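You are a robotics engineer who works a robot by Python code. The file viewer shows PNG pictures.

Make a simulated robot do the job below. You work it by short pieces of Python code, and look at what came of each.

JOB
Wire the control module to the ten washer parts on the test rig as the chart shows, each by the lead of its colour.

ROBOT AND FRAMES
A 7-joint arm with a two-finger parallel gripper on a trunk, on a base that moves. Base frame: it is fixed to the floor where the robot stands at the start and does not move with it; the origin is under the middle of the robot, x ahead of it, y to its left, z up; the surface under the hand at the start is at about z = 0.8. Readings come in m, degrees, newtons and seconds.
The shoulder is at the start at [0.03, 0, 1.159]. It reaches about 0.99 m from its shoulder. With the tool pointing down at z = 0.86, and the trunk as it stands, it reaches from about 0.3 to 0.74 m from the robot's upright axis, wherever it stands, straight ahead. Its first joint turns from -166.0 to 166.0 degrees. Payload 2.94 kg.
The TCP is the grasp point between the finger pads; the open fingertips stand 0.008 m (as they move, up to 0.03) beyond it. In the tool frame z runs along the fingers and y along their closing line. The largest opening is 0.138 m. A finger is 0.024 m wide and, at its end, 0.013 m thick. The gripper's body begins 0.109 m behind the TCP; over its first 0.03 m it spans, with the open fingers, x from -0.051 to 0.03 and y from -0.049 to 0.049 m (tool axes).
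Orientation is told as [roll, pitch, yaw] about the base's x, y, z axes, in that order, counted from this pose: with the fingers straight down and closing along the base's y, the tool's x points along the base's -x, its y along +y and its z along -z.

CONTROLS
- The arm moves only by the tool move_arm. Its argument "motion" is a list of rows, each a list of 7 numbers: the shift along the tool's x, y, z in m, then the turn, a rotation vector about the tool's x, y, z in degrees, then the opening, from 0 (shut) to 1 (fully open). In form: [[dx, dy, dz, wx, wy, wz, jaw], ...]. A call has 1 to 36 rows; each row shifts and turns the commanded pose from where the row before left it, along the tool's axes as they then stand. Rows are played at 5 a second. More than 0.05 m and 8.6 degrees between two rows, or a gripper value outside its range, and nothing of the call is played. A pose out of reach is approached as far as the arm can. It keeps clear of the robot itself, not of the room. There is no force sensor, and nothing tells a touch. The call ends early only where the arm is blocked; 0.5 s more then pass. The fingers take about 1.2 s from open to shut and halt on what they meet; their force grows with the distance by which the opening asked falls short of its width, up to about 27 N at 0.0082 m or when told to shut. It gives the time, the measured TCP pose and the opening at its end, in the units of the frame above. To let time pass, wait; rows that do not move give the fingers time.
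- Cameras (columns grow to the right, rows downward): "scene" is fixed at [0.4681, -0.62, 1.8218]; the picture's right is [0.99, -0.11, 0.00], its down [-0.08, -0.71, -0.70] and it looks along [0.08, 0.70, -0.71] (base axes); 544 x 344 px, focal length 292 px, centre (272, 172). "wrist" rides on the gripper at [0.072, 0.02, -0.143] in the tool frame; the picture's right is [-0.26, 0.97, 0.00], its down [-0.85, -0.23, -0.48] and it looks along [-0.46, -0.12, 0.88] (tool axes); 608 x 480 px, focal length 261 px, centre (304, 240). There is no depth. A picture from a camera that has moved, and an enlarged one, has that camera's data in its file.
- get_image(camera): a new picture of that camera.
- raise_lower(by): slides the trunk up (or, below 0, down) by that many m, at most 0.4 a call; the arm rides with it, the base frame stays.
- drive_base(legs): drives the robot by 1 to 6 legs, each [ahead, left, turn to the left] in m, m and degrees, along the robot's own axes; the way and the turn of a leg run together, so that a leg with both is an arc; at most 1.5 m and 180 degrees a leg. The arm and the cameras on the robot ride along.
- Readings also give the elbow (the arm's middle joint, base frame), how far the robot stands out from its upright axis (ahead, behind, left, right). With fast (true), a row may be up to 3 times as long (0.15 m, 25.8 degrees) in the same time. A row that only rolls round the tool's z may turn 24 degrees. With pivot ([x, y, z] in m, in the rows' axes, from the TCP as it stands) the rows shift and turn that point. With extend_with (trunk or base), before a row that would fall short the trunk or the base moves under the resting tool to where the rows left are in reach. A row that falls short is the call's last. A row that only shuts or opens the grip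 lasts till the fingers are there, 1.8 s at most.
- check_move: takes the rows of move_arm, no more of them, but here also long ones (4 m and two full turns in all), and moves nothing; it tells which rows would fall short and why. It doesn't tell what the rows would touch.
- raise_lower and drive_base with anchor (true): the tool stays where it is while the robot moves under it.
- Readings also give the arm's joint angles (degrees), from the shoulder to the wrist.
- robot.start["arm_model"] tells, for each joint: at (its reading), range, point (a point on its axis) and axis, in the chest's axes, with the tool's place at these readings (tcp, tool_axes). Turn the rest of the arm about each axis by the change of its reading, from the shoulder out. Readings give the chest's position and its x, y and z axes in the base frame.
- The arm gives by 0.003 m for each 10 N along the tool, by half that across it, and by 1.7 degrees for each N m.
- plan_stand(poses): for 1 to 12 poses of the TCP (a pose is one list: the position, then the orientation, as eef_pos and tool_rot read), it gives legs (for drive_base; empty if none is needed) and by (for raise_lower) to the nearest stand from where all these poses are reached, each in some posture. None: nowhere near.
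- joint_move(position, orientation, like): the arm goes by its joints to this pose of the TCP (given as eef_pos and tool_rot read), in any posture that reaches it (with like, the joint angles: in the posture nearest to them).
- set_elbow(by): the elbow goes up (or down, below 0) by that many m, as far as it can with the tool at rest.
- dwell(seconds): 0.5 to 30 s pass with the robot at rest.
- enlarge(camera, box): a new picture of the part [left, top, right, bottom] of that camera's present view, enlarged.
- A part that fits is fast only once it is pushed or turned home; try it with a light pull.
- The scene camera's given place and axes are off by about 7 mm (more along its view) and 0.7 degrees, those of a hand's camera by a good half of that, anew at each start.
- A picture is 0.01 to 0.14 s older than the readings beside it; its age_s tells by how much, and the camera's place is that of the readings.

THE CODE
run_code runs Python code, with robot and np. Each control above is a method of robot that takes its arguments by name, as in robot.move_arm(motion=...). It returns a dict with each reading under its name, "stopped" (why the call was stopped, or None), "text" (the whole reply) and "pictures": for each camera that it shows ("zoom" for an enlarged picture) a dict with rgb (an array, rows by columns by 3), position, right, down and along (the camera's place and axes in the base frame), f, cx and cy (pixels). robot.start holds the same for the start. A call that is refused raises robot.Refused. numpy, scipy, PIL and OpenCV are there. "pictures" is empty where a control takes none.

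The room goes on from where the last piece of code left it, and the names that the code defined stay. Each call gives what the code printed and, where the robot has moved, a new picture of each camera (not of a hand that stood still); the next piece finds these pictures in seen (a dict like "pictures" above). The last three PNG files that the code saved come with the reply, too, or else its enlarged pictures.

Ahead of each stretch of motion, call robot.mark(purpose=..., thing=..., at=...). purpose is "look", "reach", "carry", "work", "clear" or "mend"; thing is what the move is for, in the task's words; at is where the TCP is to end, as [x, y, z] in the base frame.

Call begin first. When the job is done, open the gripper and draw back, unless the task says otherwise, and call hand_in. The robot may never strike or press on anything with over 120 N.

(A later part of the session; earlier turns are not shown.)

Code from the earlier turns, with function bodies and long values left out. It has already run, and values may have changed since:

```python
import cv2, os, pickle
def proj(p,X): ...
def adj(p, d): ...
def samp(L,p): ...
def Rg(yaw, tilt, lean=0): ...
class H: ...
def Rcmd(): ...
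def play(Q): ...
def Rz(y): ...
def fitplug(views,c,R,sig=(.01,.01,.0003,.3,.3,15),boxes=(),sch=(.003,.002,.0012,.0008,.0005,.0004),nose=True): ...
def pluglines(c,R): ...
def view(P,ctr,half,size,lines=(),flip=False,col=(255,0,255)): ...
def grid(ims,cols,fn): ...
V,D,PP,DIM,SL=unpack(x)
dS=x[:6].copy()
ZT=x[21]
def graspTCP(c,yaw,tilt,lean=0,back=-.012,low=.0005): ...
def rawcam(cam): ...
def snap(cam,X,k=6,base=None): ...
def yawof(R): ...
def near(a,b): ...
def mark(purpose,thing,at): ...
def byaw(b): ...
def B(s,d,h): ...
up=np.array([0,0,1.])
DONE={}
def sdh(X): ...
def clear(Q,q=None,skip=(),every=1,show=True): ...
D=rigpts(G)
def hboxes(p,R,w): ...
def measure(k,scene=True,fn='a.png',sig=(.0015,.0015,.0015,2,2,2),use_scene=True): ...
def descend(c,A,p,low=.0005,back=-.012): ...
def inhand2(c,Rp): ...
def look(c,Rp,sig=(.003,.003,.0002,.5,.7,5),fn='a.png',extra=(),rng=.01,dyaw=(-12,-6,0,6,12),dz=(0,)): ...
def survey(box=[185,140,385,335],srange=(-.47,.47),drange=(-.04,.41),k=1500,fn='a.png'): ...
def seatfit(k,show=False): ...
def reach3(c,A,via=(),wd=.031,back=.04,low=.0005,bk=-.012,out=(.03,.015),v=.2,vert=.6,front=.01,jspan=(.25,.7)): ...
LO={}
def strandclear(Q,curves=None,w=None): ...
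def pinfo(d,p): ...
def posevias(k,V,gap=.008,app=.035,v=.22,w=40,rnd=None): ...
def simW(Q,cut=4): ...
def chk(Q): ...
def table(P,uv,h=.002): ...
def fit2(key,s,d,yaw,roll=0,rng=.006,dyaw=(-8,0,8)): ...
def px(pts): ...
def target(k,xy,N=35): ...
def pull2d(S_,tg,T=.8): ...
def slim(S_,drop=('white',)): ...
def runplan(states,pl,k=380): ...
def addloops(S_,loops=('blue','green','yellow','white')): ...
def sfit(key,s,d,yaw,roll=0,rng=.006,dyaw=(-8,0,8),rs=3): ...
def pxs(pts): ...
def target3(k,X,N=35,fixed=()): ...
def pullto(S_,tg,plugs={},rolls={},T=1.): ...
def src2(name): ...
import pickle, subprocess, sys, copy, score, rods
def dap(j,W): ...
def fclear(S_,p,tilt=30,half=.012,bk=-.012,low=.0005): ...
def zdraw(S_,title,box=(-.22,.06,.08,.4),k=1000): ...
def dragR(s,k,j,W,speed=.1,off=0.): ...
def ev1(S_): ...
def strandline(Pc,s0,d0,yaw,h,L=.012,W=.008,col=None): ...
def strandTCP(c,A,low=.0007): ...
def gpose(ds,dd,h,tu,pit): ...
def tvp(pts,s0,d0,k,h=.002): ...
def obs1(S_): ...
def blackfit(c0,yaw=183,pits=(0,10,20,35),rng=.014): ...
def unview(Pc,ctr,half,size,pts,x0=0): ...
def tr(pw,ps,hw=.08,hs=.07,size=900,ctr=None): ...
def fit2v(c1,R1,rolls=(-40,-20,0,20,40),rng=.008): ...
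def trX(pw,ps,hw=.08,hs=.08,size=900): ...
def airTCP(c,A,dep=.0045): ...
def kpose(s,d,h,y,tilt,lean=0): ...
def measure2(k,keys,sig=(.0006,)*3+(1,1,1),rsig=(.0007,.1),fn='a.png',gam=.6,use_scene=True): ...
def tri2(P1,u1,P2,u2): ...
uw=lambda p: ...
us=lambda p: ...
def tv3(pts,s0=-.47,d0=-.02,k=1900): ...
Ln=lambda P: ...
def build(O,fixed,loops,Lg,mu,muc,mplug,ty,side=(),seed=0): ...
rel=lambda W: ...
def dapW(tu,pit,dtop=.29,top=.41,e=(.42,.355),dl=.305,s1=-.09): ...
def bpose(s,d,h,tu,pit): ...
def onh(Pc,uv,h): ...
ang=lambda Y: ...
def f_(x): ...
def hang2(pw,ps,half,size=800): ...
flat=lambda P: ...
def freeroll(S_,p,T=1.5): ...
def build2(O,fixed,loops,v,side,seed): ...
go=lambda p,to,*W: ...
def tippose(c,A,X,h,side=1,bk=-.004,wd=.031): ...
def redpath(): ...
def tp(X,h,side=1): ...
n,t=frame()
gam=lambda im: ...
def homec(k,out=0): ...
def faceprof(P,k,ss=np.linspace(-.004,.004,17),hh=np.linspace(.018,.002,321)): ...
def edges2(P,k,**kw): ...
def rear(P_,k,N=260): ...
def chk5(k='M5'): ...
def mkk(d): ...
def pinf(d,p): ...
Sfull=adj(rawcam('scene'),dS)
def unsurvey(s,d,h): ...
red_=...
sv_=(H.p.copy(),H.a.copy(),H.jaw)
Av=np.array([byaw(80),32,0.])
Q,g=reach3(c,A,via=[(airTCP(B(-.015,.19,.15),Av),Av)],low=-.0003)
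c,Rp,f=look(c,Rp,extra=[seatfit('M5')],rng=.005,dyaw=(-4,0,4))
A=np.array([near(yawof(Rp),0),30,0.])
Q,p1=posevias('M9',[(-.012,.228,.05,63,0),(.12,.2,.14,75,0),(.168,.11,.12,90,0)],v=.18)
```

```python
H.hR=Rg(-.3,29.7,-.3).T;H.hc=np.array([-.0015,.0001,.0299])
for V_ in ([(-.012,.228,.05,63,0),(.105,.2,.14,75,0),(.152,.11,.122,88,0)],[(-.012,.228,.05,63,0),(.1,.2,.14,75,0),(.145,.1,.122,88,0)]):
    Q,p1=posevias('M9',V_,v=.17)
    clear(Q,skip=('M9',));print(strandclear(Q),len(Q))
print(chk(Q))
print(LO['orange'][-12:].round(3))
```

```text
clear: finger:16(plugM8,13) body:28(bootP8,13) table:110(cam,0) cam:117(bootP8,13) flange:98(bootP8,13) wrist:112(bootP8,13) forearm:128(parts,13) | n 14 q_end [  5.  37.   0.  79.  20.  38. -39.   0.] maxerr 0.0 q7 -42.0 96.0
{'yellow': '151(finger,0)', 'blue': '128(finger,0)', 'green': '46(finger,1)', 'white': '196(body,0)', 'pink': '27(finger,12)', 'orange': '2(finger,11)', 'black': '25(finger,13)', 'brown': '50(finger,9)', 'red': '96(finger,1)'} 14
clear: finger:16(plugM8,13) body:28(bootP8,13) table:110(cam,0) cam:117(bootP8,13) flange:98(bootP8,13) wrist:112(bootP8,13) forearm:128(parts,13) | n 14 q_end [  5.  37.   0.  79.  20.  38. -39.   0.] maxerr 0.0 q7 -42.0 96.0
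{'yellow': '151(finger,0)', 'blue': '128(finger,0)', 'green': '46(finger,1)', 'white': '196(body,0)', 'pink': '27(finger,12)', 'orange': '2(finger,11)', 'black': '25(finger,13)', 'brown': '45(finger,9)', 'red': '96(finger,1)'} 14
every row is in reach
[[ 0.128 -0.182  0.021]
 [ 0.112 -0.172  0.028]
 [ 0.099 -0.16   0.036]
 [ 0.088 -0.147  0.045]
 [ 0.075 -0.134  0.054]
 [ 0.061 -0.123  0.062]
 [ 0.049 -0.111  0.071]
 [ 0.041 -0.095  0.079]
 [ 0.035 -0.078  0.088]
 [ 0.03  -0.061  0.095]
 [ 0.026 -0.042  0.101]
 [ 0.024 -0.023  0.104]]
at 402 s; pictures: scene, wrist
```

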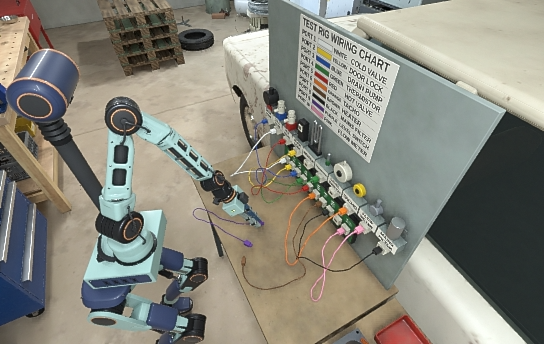

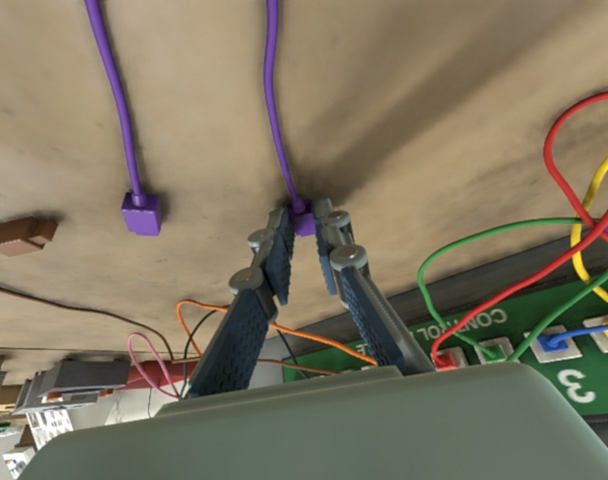

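```python
mark('carry','purple lead plug to port 9',p1)
r=play(Q)
if r['opening']>.012: measure2('M9',['M9'],sig=(.0008,)*3+(1,1,1))
```

```text
t 404.9 pos [ 0.7275 -0.0029  0.9312] ang [20.9 29.7 -0.3] off mm [ 1.6 -1.6  2.4] deg [ 0.06 -0.3  -0.22] open 0.0183 q [8.9, 37.4, 5.9, 79.3, 14.7, 36.8, -35.6] chest 1.029 
wrist reg [0. 0. 0. 0. 0. 0.] {}
scene reg [ 0.09 -0.01  0.02] {'M9': 10}
nose: right 2.10 up 3.53 gap 6.98 mm [-1.2 -0.6 -0.2] [(25, 73), (11, 81)] hand [-0.8 -0.  29.2] moved [ 0.7 -0.1 -0.7] [ 0.6 29.6 -0.2] off [ 2.  -1.9  3.2]
at 405 s; pictures: scene, wrist, a.png
```

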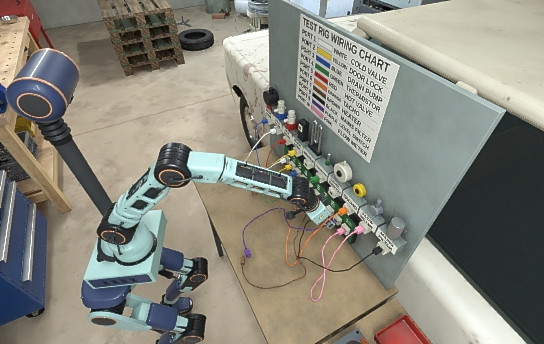

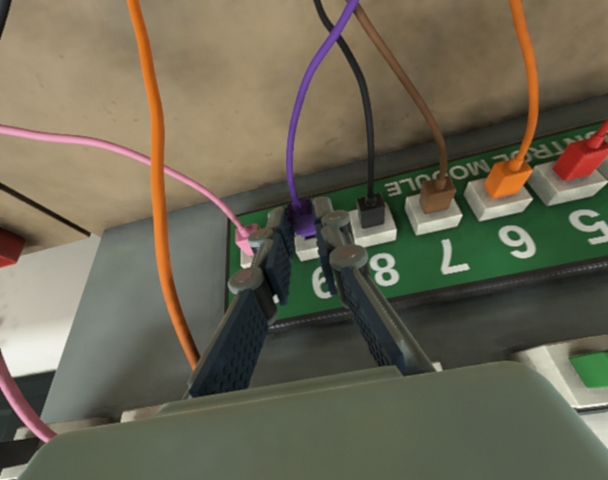

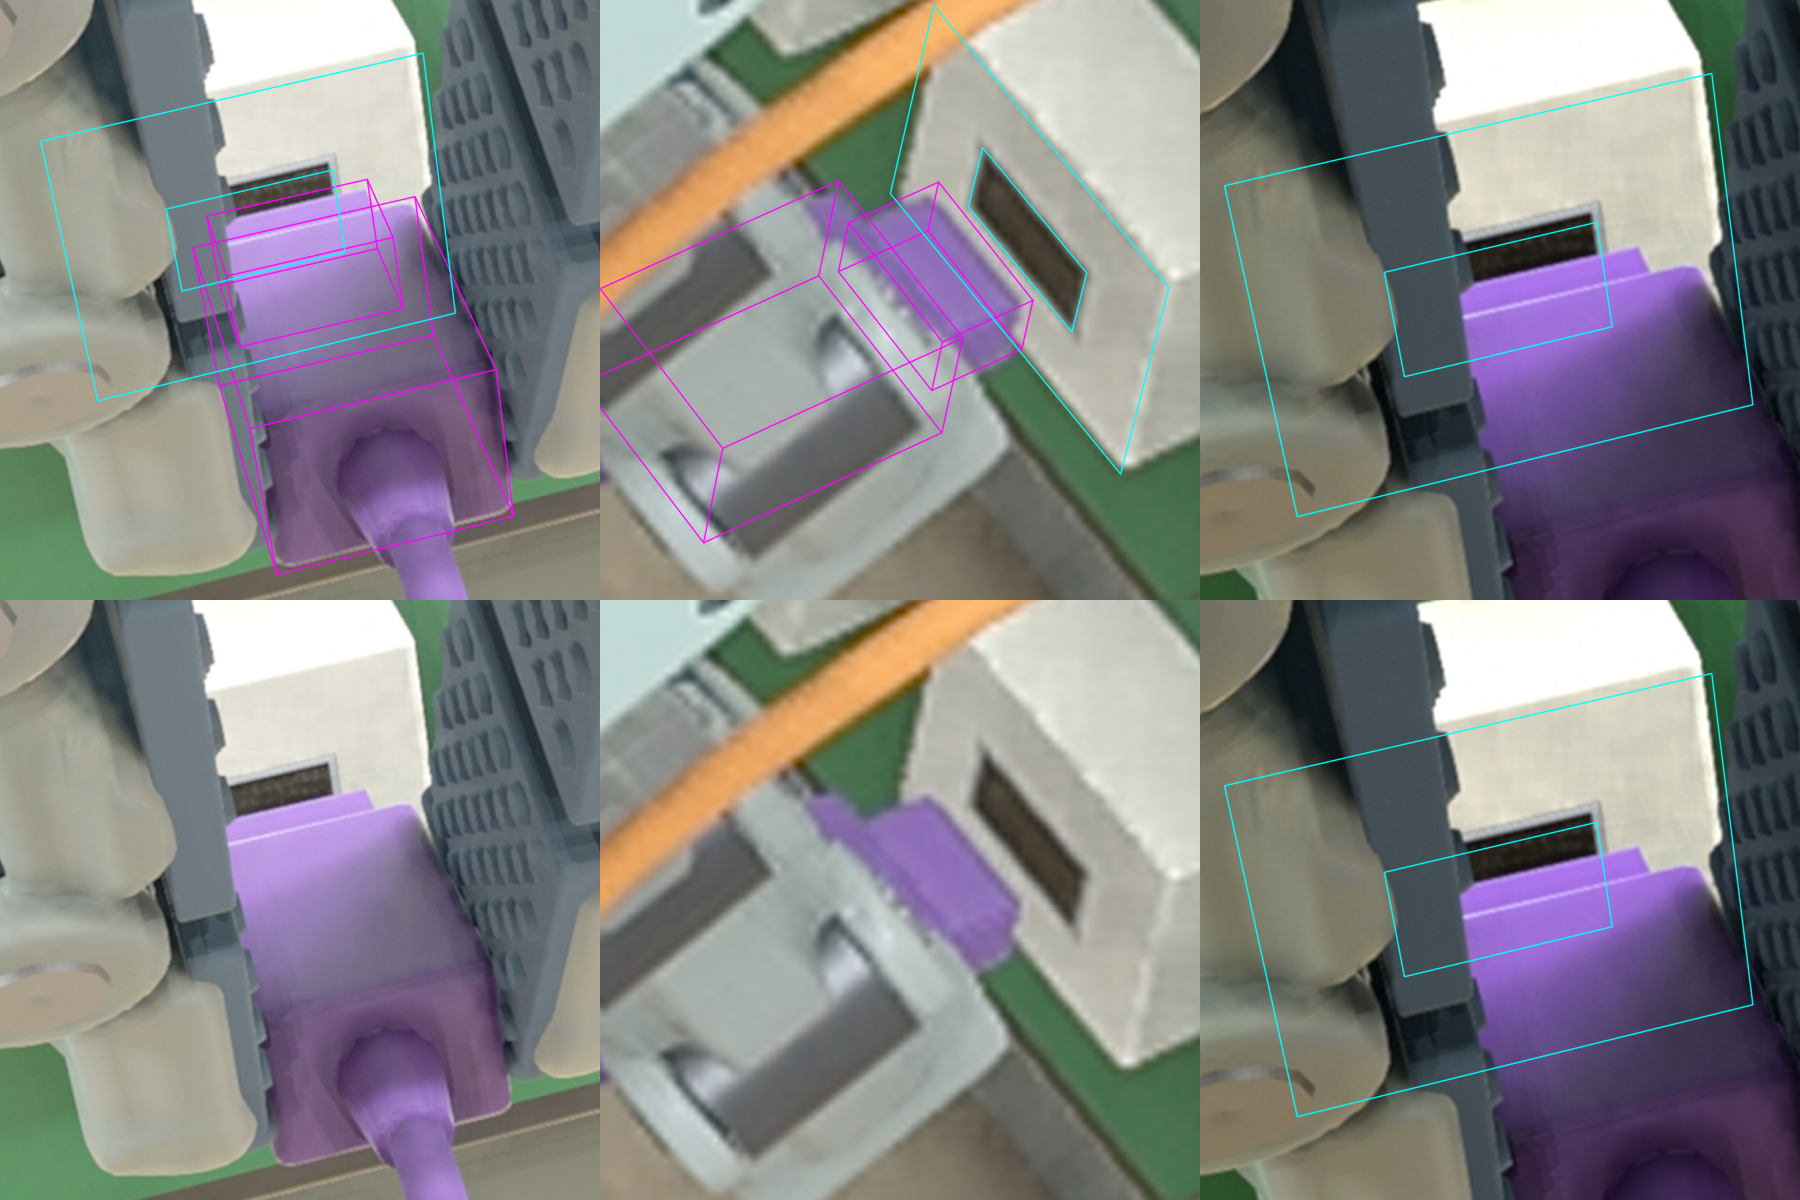

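```python
def rect(P_,k,d=0,half=.016,N=640):
    ss=np.linspace(-half,half,N);hh=np.linspace(half,-half,N)
    uv=proj(P_,(D[k]-d*n+ss[None,:,None]*t+hh[:,None,None]*up).reshape(-1,3)).reshape(N,N,2)
    rgb=np.clip(samp(P_['rgb'].astype(np.float32),uv),0,255).astype(np.uint8).copy()
    for u in np.arange(-15,16,5):
        a=int(round((u*1e-3+half)/(2*half)*(N-1)))
        cv2.line(rgb,(a,0),(a,10),(0,255,255),1);cv2.line(rgb,(0,a),(10,a),(0,255,255),1)
    return rgb
Wq=snap('wrist',D['M9']-.004*n);Sq=snap('scene',D['M9'])
grid([rect(Wq,'M9'),rect(Sq,'M9',half=.024)],2,'a.png')
for P_ in (Wq,Sq): print((sdh(P_['position'][None])[0]-sdh(D['M9'][None])[0]).round(4))
print(SL,DIM)
```

```text
[-0.021   0.1787  0.1158]
[0.4684 0.5071 0.9096]
[0.0072 0.0042] [0.0237 0.0178 0.0135 0.009  0.0134 0.0069]
at 405 s; pictures: a.png
```

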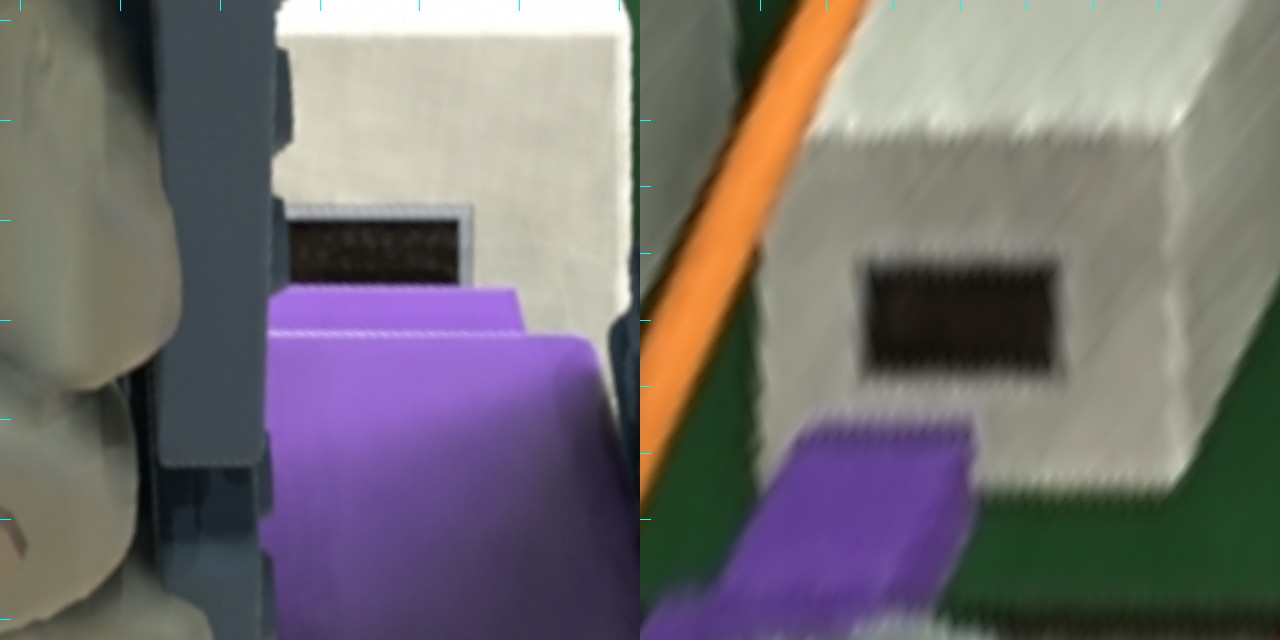

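```python
def startin(k,right,upp,gap,what,bias=(-.0001,.0004),dA=(0,0,0)):
    A_=H.a+np.array(dA,float)
    Rold=Rcmd();Rnew=Rg(*A_);tipT=H.hc+H.hR[:,0]*(DIM[0]/2+DIM[3])
    p0=H.p+t*(bias[0]-right)+up*(bias[1]-upp)+n*gap+(Rold-Rnew)@tipT
    H.mouth=p0.copy()
    mark('work',what,p0+.009*n)
    steps=[u for u in (-.005,-.003,-.001) if -u<gap-.0015]+[.001,.003,.0055]
    play([(p0+u*n,A_,0) for u in steps])
def presshome(k,press=.0066,pull=.0014):
    p0=H.mouth;d0=(H.p-p0)@n;d1=DIM[3]+press;N=max(2,int(np.ceil((d1-d0)/.003)))
    play([(p0+n*(d0+(d1-d0)*(i+1)/N),H.a,0) for i in range(N)]+[(p0+n*d1,H.a,0),(p0+n*(d1-.004),H.a,0),(p0+n*(DIM[3]-pull),H.a,0)])
def rectview(k):
    Wq=snap('wrist',D[k]-.004*n);Sq=snap('scene',D[k])
    grid([rect(Wq,k),rect(Sq,k,half=.024)],2,'a.png');return Wq,Sq
H.hR=Rg(-.1,29.7,-.3).T;H.hc=np.array([-.0012,0,.0297])
startin('M9',.0021,.00285,.0074,'plug the purple lead into port 9',dA=(.3,0,0))
rectview('M9');chk5('M9')
```

```text
t 406.5 pos [0.7388 0.0037 0.9288] ang [21.2 29.7 -0.3] off mm [-1.1 -4.1  2.7] deg [-0.17 -0.17 -0.72] open 0.0183 q [7.6, 39.0, 5.2, 76.7, 14.0, 37.9, -34.2] chest 1.0292 
M9 diffs 9.25 9.80 -> out -0.27 down 2.70; socket edge in wrist 12.45
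at 407 s; pictures: scene, wrist, a.png
```

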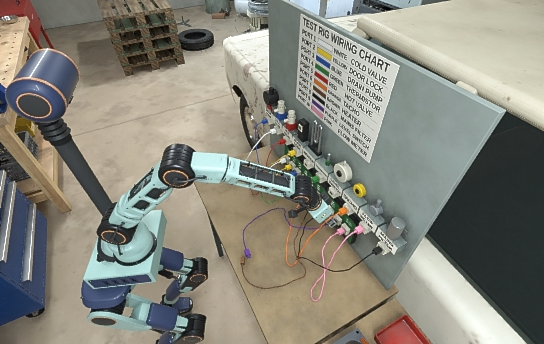

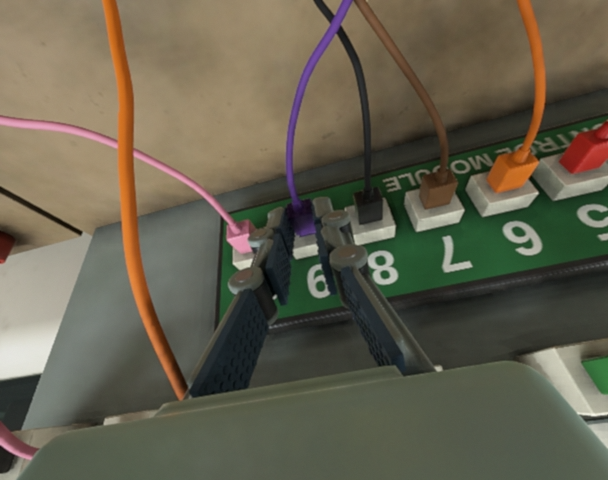

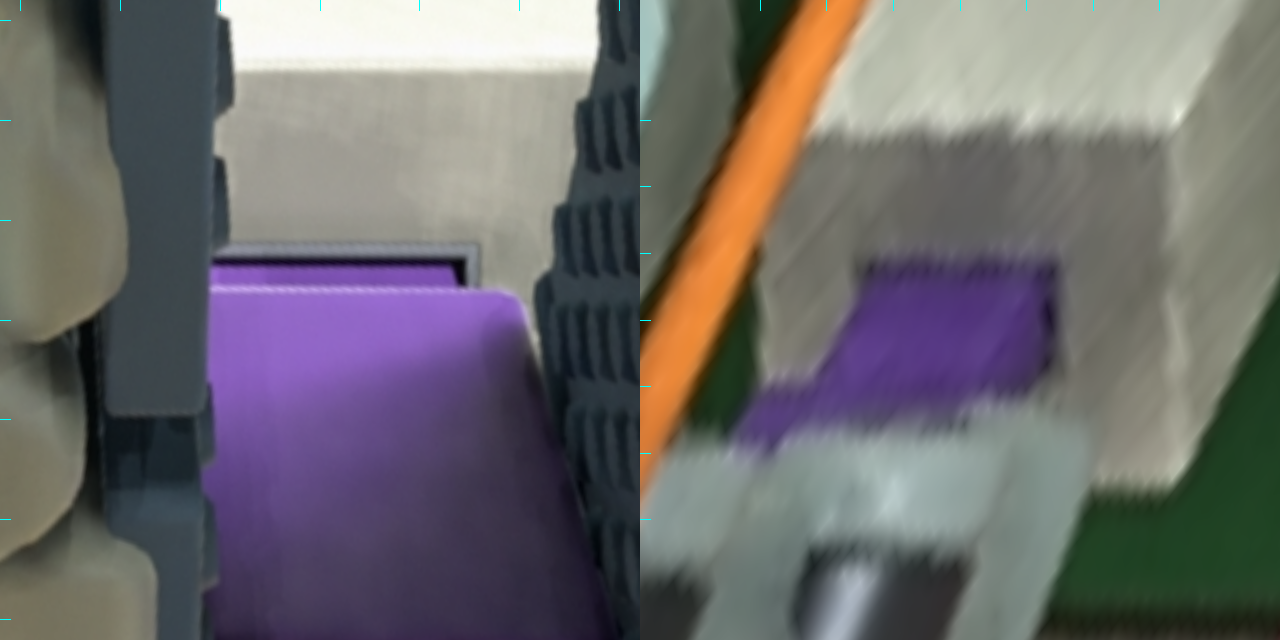

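```python
presshome('M9')
rectview('M9');chk5('M9')
survey(fn='b.png')
```

```text
t 408.4 pos [0.7408 0.0044 0.9288] ang [21.2 29.7 -0.3] off mm [ 2.6 -0.9  2.2] deg [-0.03 -0.55 -0.62] open 0.0183 q [7.5, 39.6, 5.3, 75.9, 14.0, 37.6, -34.1] chest 1.0285 
M9 diffs 6.75 11.25 -> out 3.32 down -2.29; socket edge in wrist 13.80
at 408 s; pictures: scene, wrist, a.png, b.png
```

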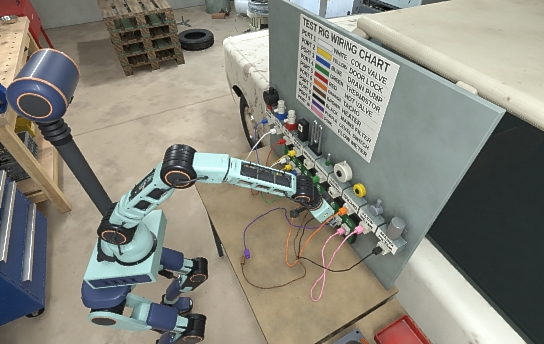

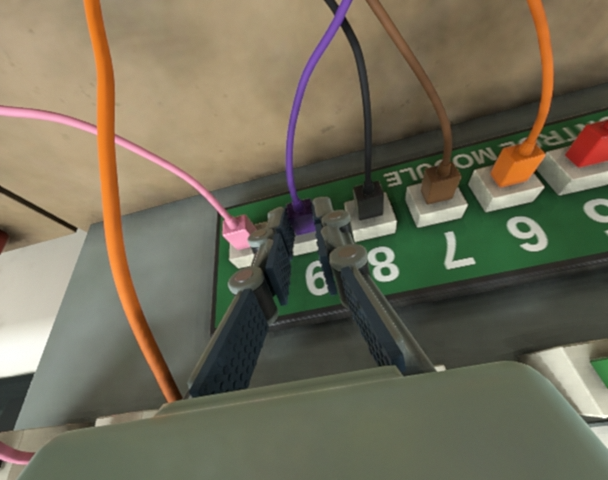

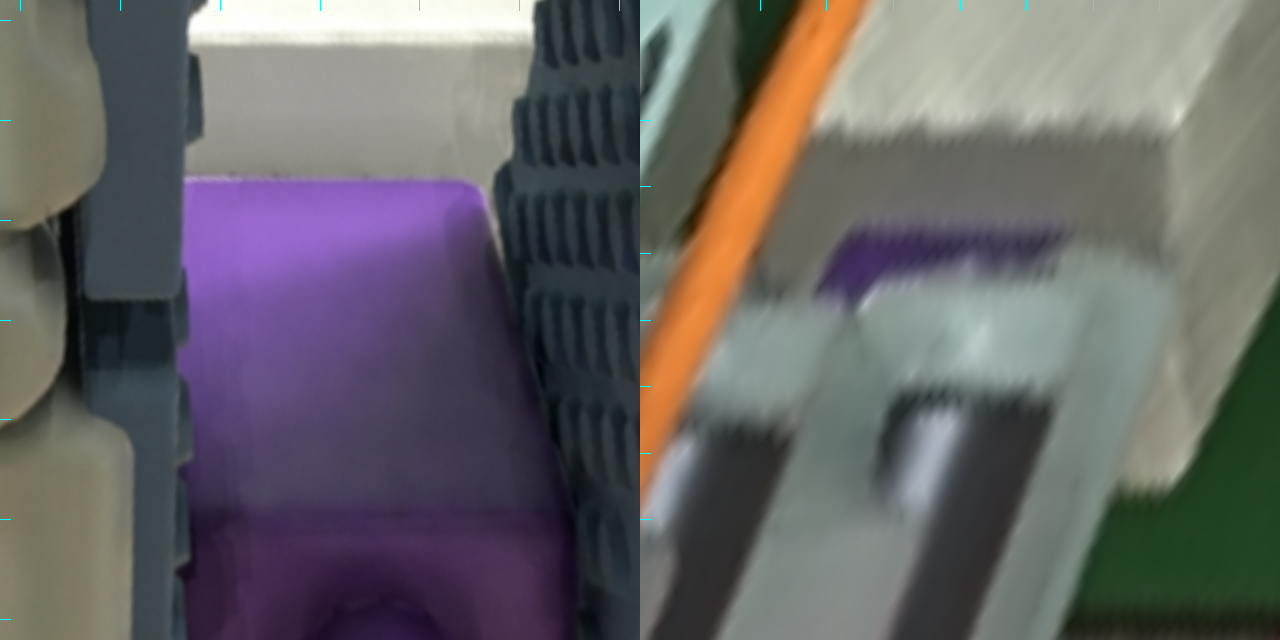

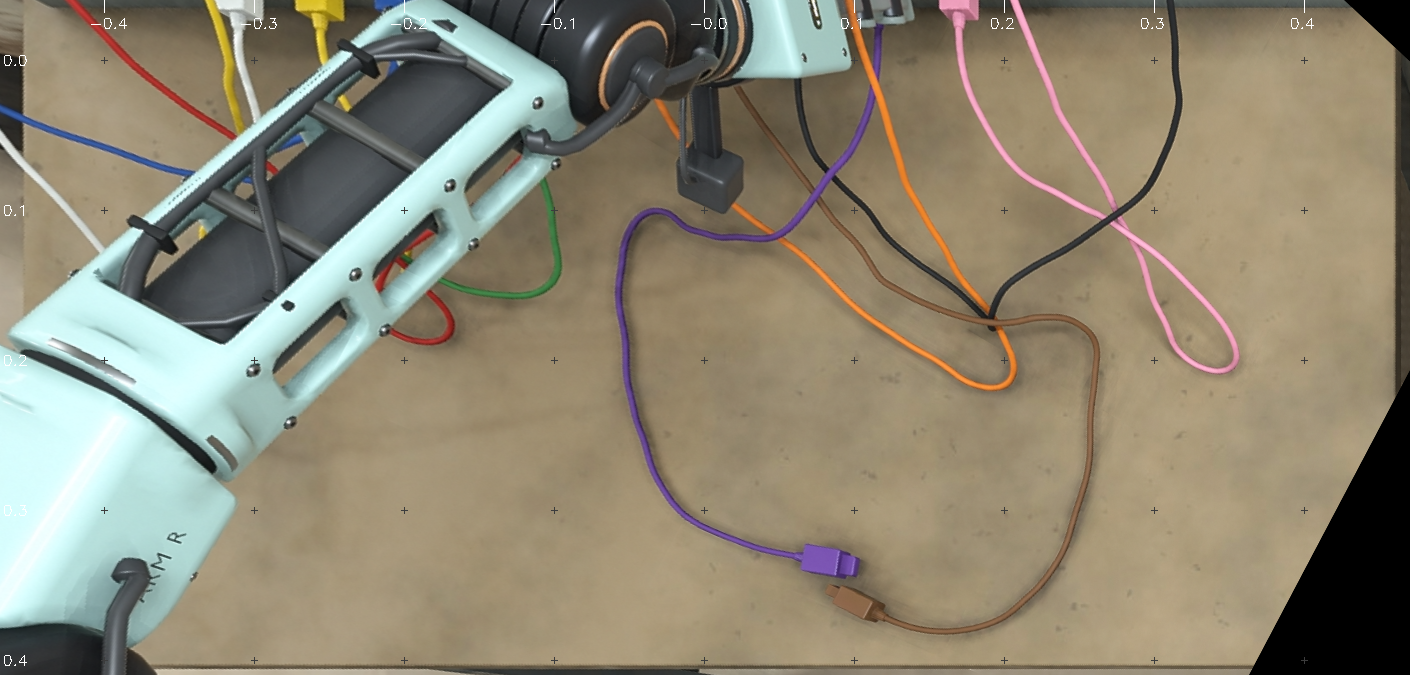

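```python
DONE['M9']='purple'
sfit('purple1',.085,.338,-9);sfit('brown1',.104,.364,149,roll=-90)
cP,RP=PP['purple1'];cB,RB=PP['brown1']
Sz=snap('scene',(cP+cB)/2)
grid([view(Sz,(cP+cB)/2,.04,700,pluglines(cP,RP)+pluglines(cB,RB)),view(Sz,(cP+cB)/2,.04,700)],2,'a.png')
Ry_=Rz(yawof(RP))
for nm,(cc_,hh_) in dict(body=(cB,DIM[:3]/2),nose=(cB+RB[:,0]*(DIM[0]+DIM[3])/2,np.array([.0045,.0061,.00285]))).items():
    C=np.array([[i,j,k] for i in(-1,1) for j in(1,) for k in(-1,1)]);X=cc_+(C*hh_)@RB.T
    print(nm,(((X-cP)@Ry_)*1e3).round(1).tolist(),((X[:,2]-ZT)*1e3).round(1))
```

```text
purple1 [0.0822 0.3346 0.0067] [-10.5   1.2   1.3] [(100, 104)]
brown1 [0.1057 0.3633 0.0089] [153.2  -0.9 -91.9] [(73, 83)]
body [[41.6, -20.5, -6.7], [37.8, -33.4, -7.1], [18.9, -13.8, -6.3], [15.1, -26.7, -6.8]] [ 0.1 -0.4  0.4 -0. ]
nose [[17.8, -17.6, -3.7], [16.2, -23.1, -3.9], [9.1, -15.1, -3.5], [7.5, -20.6, -3.7]] [3.1 2.9 3.2 3. ]
at 408 s; pictures: a.png
```

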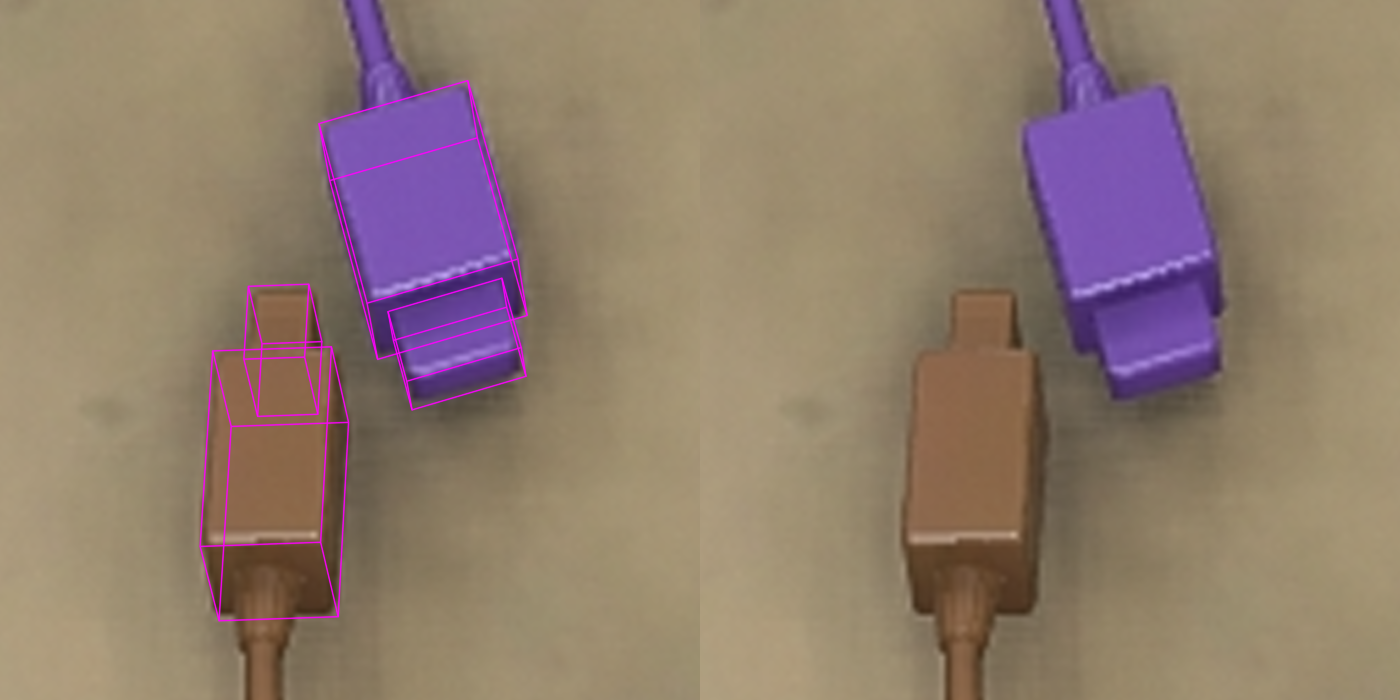

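```python
pur_=[D['M9']-.035*n]+[unsurvey(*u) for u in ((.112,.03,.097),(.08,.08,.085),(.045,.118,.072),(0,.117,.05),(-.035,.1,.03),(-.056,.13,.012),(-.052,.22,.002),(-.025,.29,.002),(.02,.32,.002))]
LO['purple']=rods.rs(sdh(np.array(pur_))*[1,-1,1],60)
c,Rp=PP['purple1'];A=np.array([near(yawof(Rp),0),34,0.]);print(A)
sv_=(H.p.copy(),H.a.copy(),H.jaw)
H.p=H.p+.0012*n;H.jaw=.027/.138
Av=np.array([near(byaw(55),0),32,0.])
Q,g=reach3(c,A,via=[(airTCP(B(.145,.2,.15),Av),Av)],low=-.0003,wd=.029)
clear(Q,skip=('M9',));print(strandclear(Q),len(Q))
for q in Q: print(sdh((q[0]+Rg(*q[1])@np.array([0,0,.03]))[None]).round(3),q[1].round(0),round(q[2]*138))
H.p,H.a,H.jaw=sv_
print(chk(Q+[(g,A,.2)]))
```

```text
[-79.274  34.      0.   ]
clear: finger:1(plugM9,0) body:23(bootP8,0) table:131(cam,16) cam:109(bootP8,0) flange:94(bootP8,0) wrist:102(parts,0) forearm:118(parts,0) | n 17 q_end [-24.  20.  -2. 123. -42.  53. 132.   0.] maxerr 0.0 q7 -38.0 132.0
{'yellow': '170(cam,16)', 'blue': '139(cam,16)', 'green': '78(body,0)', 'white': '196(cam,16)', 'pink': '25(finger,0)', 'orange': '2(finger,1)', 'black': '19(finger,0)', 'brown': '56(finger,0)', 'red': '121(cam,16)', 'purple': '11(finger,0)'} 17
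[[0.165 0.02  0.106]] [21. 30. -0.] 27
[[0.164 0.039 0.122]] [21. 30. -0.] 27
[[0.161 0.072 0.131]] [14. 30. -0.] 27
[[0.157 0.106 0.135]] [ 7. 31. -0.] 27
[[0.153 0.14  0.139]] [-1. 31. -0.] 27
[[0.149 0.173 0.143]] [-8. 32. -0.] 27
[[0.143 0.199 0.141]] [-16.  32.  -0.] 28
[[0.135 0.219 0.136]] [-24.  32.  -0.] 28
[[0.125 0.235 0.128]] [-31.  33.   0.] 28
[[0.116 0.252 0.12 ]] [-39.  33.   0.] 29
[[0.106 0.268 0.112]] [-47.  33.   0.] 29
[[0.096 0.285 0.105]] [-54.  33.   0.] 29
[[0.086 0.302 0.097]] [-62.  33.   0.] 29
[[0.076 0.319 0.089]] [-70.  34.   0.] 29
[[0.066 0.335 0.077]] [-77.  34.   0.] 29
[[0.068 0.334 0.053]] [-79.  34.   0.] 29
[[0.07  0.332 0.045]] [-79.  34.   0.] 29
every row is in reach
at 408 s; pictures: scene, wrist
```

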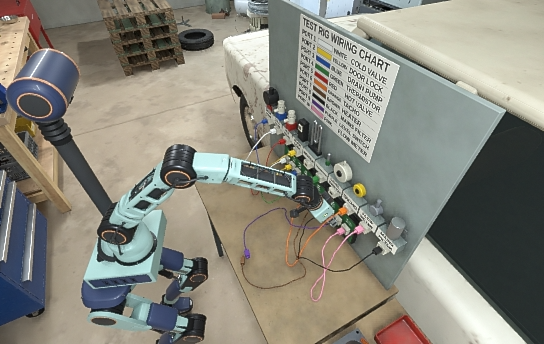

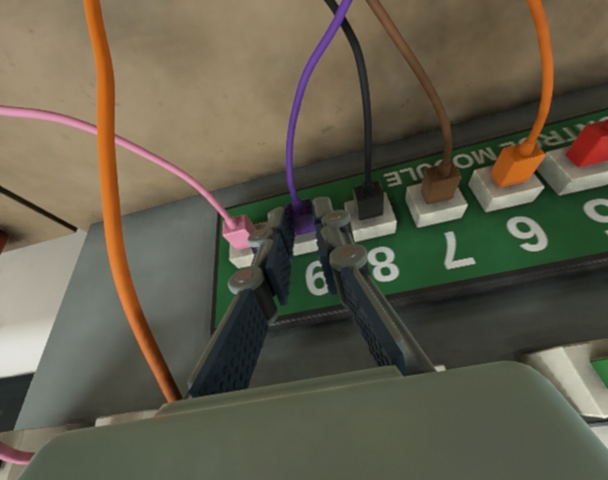

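```python
mark('clear','purple lead plug in port 9',H.p-.03*Rcmd()[:,2])
p_=H.p+.0012*n
play([(p_,H.a,.027/.138)]*2)
mark('reach','purple lead, other plug',g)
play(Q)
c,Rp,f=look(c,Rp,extra=[seatfit('M9')],rng=.004,dyaw=(-4,0,4))
cB,RB=PP['brown1']
cB2,RB2,inl=fitplug([snap('wrist',cB)],cB+(c-PP['purple1'][0]),RB,sig=(.002,.002,.0002,2,.7,4),boxes=hboxes(*H.Wz['tool'],H.r['opening']),sch=(.002,.0012,.0008,.0005))
print(inl,(Rz(yawof(Rp)).T@(cB2+RB2[:,0]*.0208-c)*1e3).round(1))
```

```text
t 408.9 pos [0.7419 0.0049 0.9288] ang [21.2 29.7 -0.3] off mm [-0.3 -2.1  2.5] deg [-0.02 -0.33 -0.27] open 0.0267 q [7.6, 39.8, 5.4, 75.5, 14.0, 38.2, -34.4] chest 1.0285 
t 412.8 pos [ 0.4214 -0.0003  0.8717] ang [-79.3  34.    0. ] off mm [1.4 0.4 1.4] deg [-0.11 -0.52 -0.39] open 0.0291 q [-49.9, 22.9, -31.6, 122.8, -30.5, 47.4, 122.4] chest 1.0285 
M9 purple right 0.06 up 0.02 out -0.11 [(58, 63)]
plug moved [-0.1 -2.1 -0. ] h 6.7 [-78.3   0.5   1. ] [(52, 76)]
[(43, 107)] [  7.  -17.9   2.8]
at 413 s; pictures: scene, wrist, a.png
```

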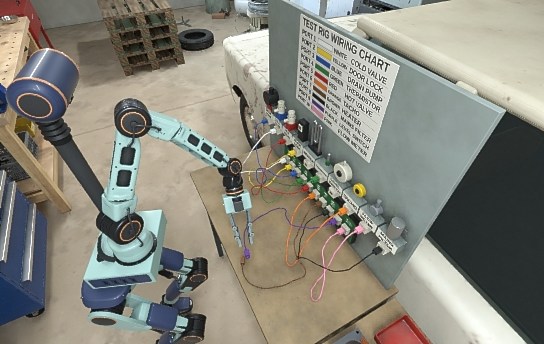

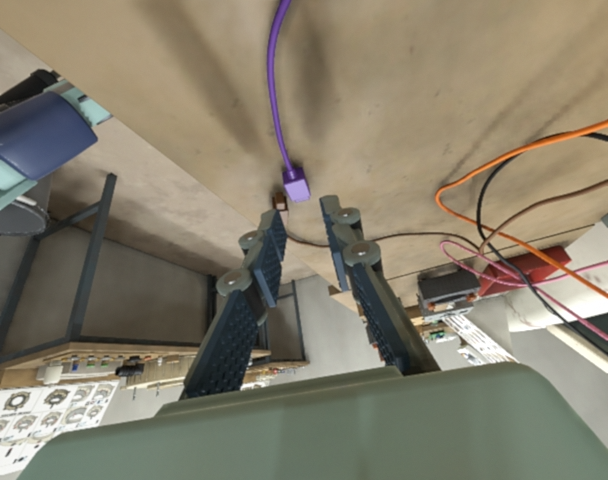

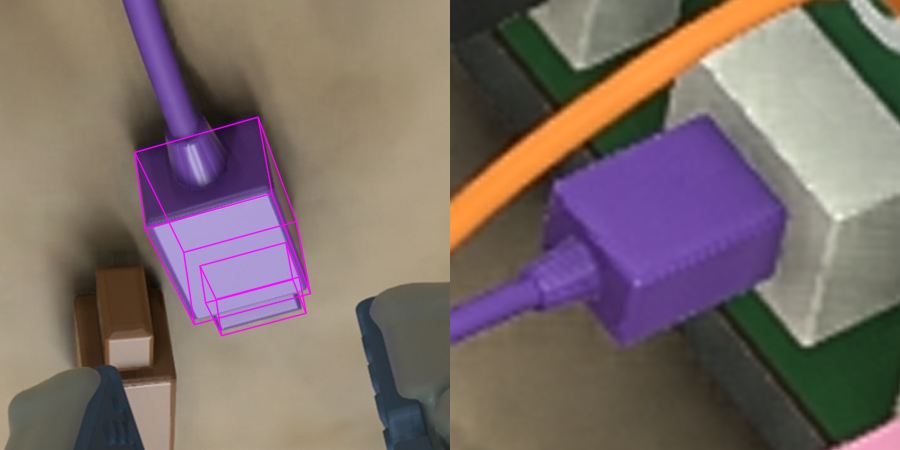

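```python
strips=[];rs_=[]
for i in range(1,11):
    k=f'M{i}';P_=snap('scene',D[k]-.008*n);a_,b_,el,v=edges2(P_,k)
    print(k,'diff %.2f'%(a_-b_),end=' | ');seatfit(k)
    strips.append(gam(rect(P_,k,half=.02,N=300)));rs_.append(rear(P_,k,300))
grid(strips[:5]+rs_[:5]+strips[5:]+rs_[5:],5,'b.png')
A=np.array([near(yawof(Rp),0),34,0.])
mark('reach','purple lead, other plug',graspTCP(c,*A,low=-.0003)-H.preoff)
descend(c,A,H.lp,low=-.0003)
inhand2(c,Rp)
grid([H.hview],1,'a.png')
```

```text
M1 diff 7.40 | M1 white right -0.12 up -0.01 out 0.35 [(54, 58)]
M2 diff 8.10 | M2 yellow right 0.23 up 0.04 out 0.52 [(57, 58)]
M3 diff 7.45 | M3 blue right -0.19 up 0.00 out -0.06 [(54, 59)]
M4 diff 7.60 | M4 green right 0.28 up 0.03 out -0.07 [(57, 60)]
M5 diff 8.90 | M5 red right 0.82 up 0.10 out 0.77 [(48, 60)]
M6 diff 7.60 | M6 orange right 0.11 up 0.00 out 0.04 [(58, 60)]
M7 diff 7.40 | M7 brown right 0.24 up 0.00 out -0.09 [(60, 61)]
M8 diff 7.50 | M8 black right -0.11 up -0.03 out -0.34 [(55, 61)]
M9 diff 7.40 | M9 purple right 0.07 up 0.02 out -0.12 [(55, 63)]
M10 diff 7.65 | M10 pink right 0.22 up -0.01 out 0.08 [(60, 63)]
t 415.0 pos [ 0.4213 -0.013   0.8302] ang [-78.3  34.    0. ] off mm [ 0.5 -0.1  1.2] deg [-0.15 -0.28 -0.06] open 0.0179 q [-48.4, 28.2, -31.7, 125.3, -31.8, 39.4, 124.1] chest 1.0285 
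in hand [-2.1  0.2 30.9] prior [-1.8  0.4 30.9] yaw,tilt,lean [ 0.2 34.7  0.1] [(25, 72)]
at 415 s; pictures: scene, wrist, b.png, a.png
```

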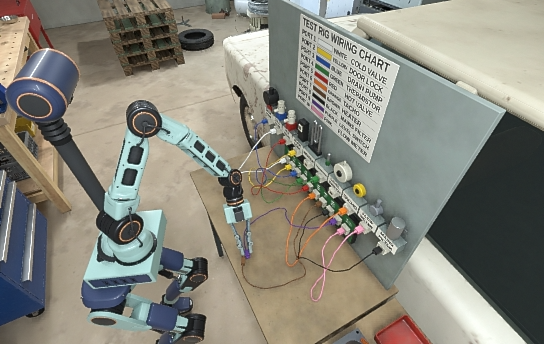

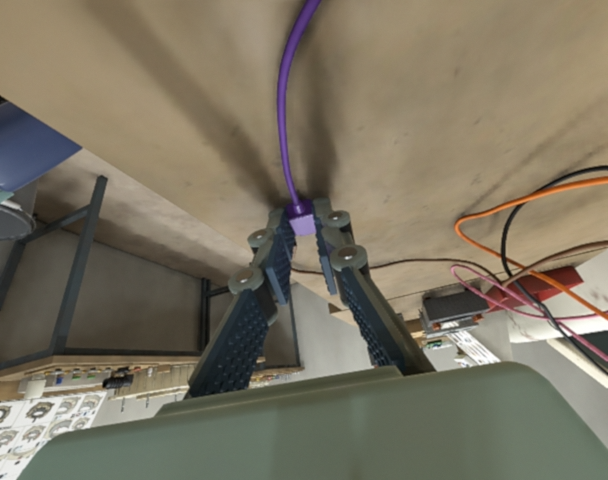

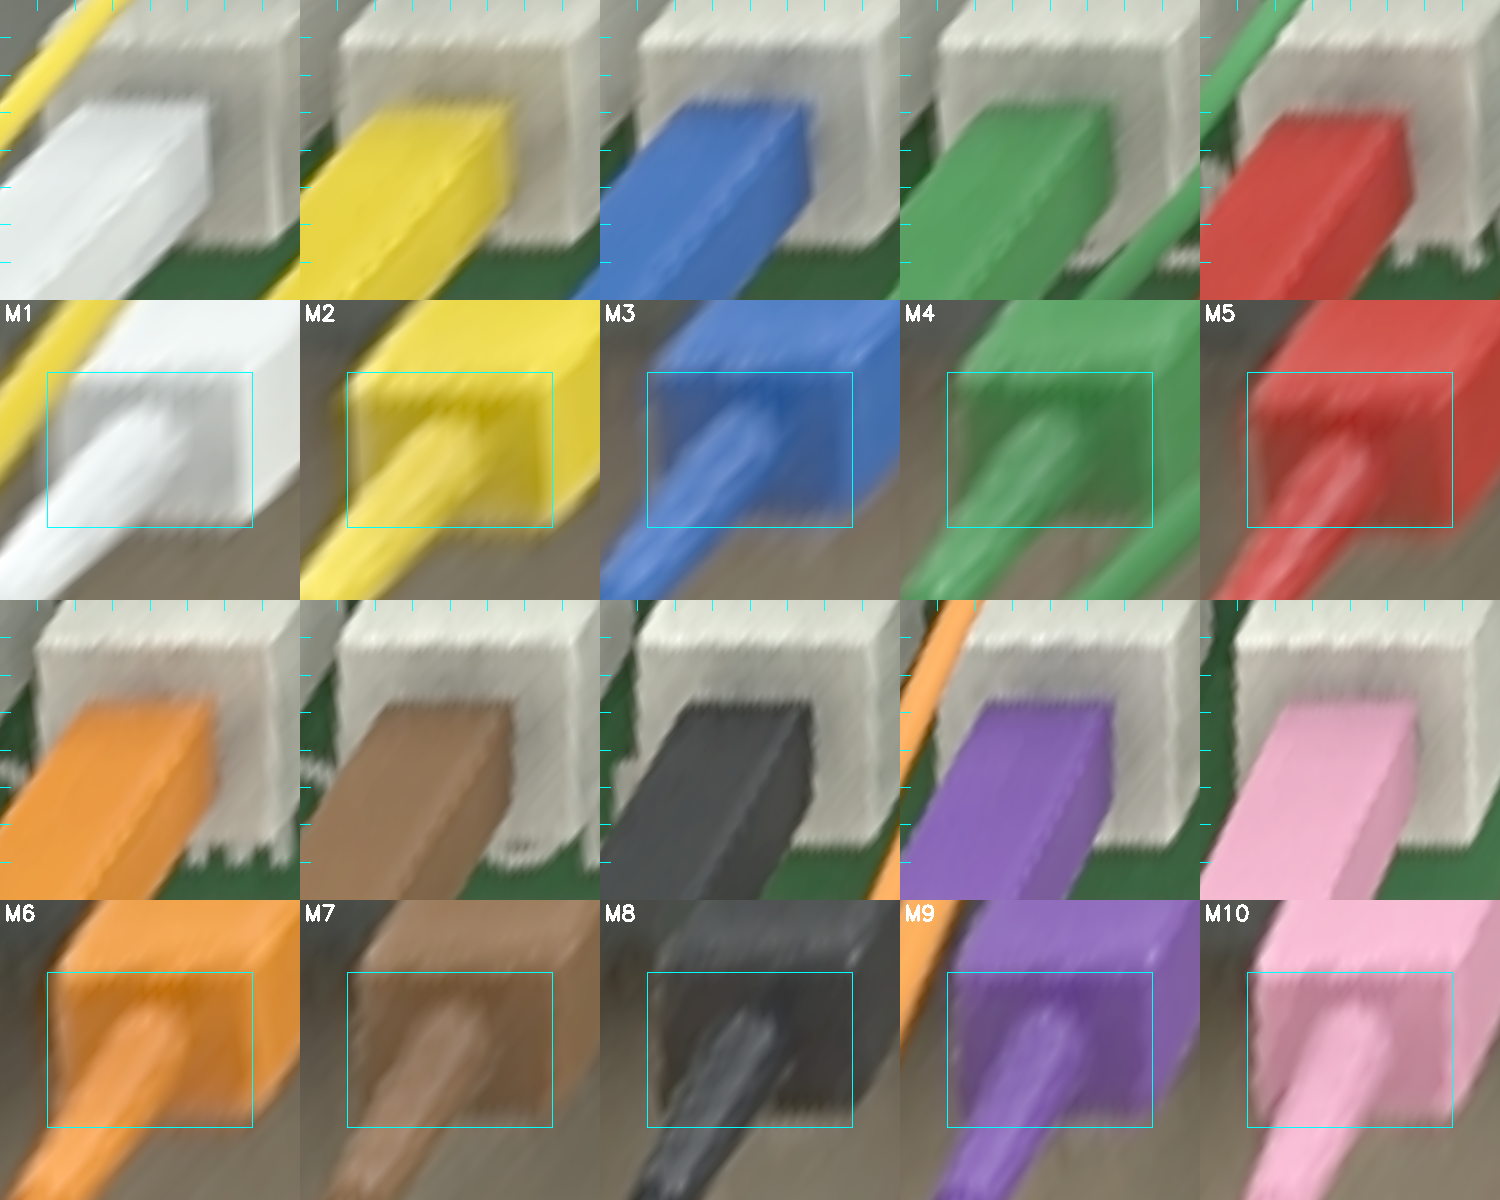

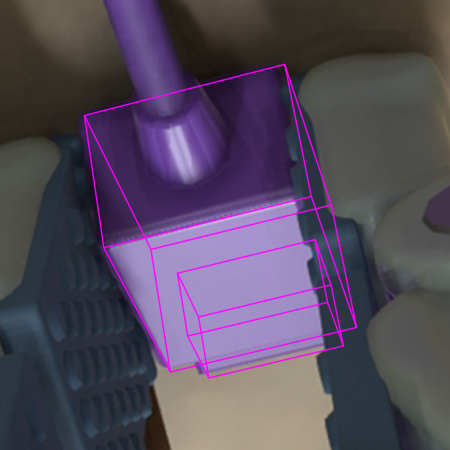

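```python
H.hR=Rg(-.1,34.3,0).T;H.hc=np.array([-.0019,.0001,.0309])
Q,p1=posevias('P7',[(.08,.333,.055,-8,0),(.11,.27,.2,45,0),(.126,.13,.235,88,0)],v=.17,w=36)
clear(Q,skip=('P7',));print(strandclear(Q),len(Q));print(chk(Q))
for q in Q: print(sdh((q[0]+Rg(*q[1])@np.array([0,0,.03]))[None]).round(3),q[1].round(0))
```

```text
clear: finger:36(labels,19) body:81(parts,19) table:98(cam,0) cam:173(parts,19) flange:131(parts,19) wrist:143(parts,19) forearm:166(parts,19) | n 20 q_end [  3.  25.  -0.  81.  19.  43. -34.   0.] maxerr 0.0 q7 -38.0 134.0
{'yellow': '171(cam,0)', 'blue': '137(cam,0)', 'green': '57(finger,19)', 'white': '194(cam,0)', 'pink': '134(finger,19)', 'orange': '59(finger,19)', 'black': '115(finger,19)', 'brown': '44(finger,0)', 'red': '112(cam,0)', 'purple': '41(finger,0)'} 20
every row is in reach
[[0.081 0.336 0.012]] [-78.  34.   0.]
[[0.079 0.334 0.039]] [-77.  34.   0.]
[[0.081 0.327 0.068]] [-72.  34.   0.]
[[0.086 0.319 0.087]] [-65.  34.   0.]
[[0.09  0.31  0.107]] [-58.  34.   0.]
[[0.095 0.302 0.126]] [-51.  34.   0.]
[[0.099 0.294 0.146]] [-44.  34.   0.]
[[0.102 0.286 0.165]] [-36.  34.   0.]
[[0.106 0.275 0.182]] [-29.  34.   0.]
[[0.109 0.26  0.195]] [-22.  34.   0.]
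[[0.112 0.242 0.206]] [-15.  34.   0.]
[[0.115 0.22  0.212]] [-8. 34.  0.]
[[0.118 0.196 0.218]] [-1. 34.  0.]
[[0.121 0.173 0.224]] [ 6. 34.  0.]
[[0.124 0.148 0.229]] [13. 34.  0.]
[[0.125 0.115 0.231]] [19. 34.  0.]
[[0.125 0.082 0.226]] [21. 34.  0.]
[[0.125 0.057 0.224]] [21. 34.  0.]
[[0.125 0.047 0.224]] [21. 34.  0.]
[[0.125 0.04  0.224]] [21. 34.  0.]
at 415 s; pictures: scene, wrist
```

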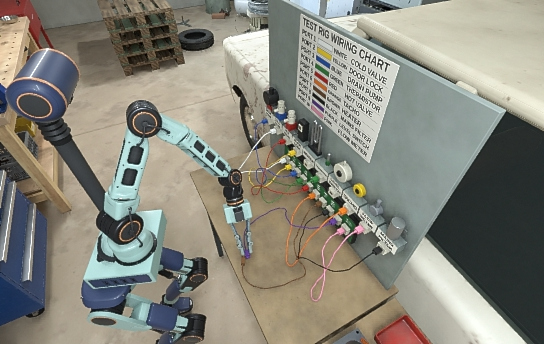

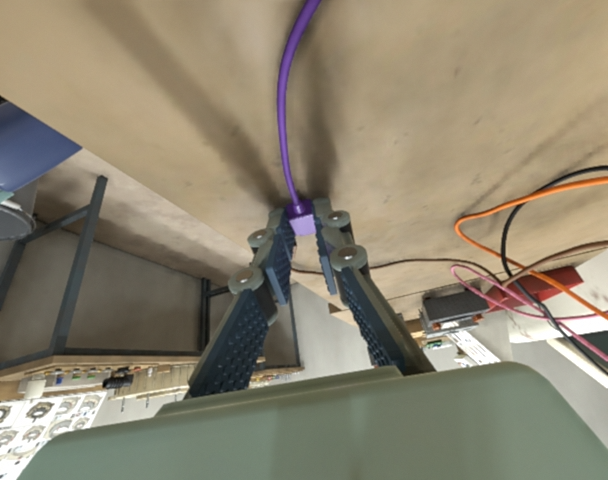

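```python
mark('carry','purple lead plug to the level switch',p1)
r=play(Q)
if r['opening']>.012:
    measure('P7',sig=(.0008,)*3+(1,1,1),fn='b.png')
    Wq,Sq=rectview('P7')
    for P_ in (Wq,Sq): print((sdh(P_['position'][None])[0]-sdh(D['P7'][None])[0]).round(4))
```

```text
t 419.5 pos [0.7005 0.0314 1.0503] ang [21.1 34.3  0. ] off mm [-0.5 -0.4  3. ] deg [ 0.07 -0.4  -0.18] open 0.0185 q [-26.5, 30.2, -43.0, 81.6, 47.6, 51.0, -50.9] chest 1.0283 
wrist reg [-0.02  1.2  -0.48 -0.01 -0.02 -0.03] {'P5': 24}
scene reg [0.02 0.04 0.03] {'P7': 13}
nose: right 0.74 up 1.92 gap 8.31 mm; yaw,pitch,roll [-0.3 -0.9  0. ] [(28, 73), (13, 77)] hand [-1.  -0.4 30.2] moved [ 0.9 -0.5 -0.7] [-0.1 33.7 -0.1] off [ 0.4 -1.   1.7]
[-0.0202  0.1896  0.1032]
[0.5104 0.4972 0.7898]
at 420 s; pictures: scene, wrist, b.png, a.png
```

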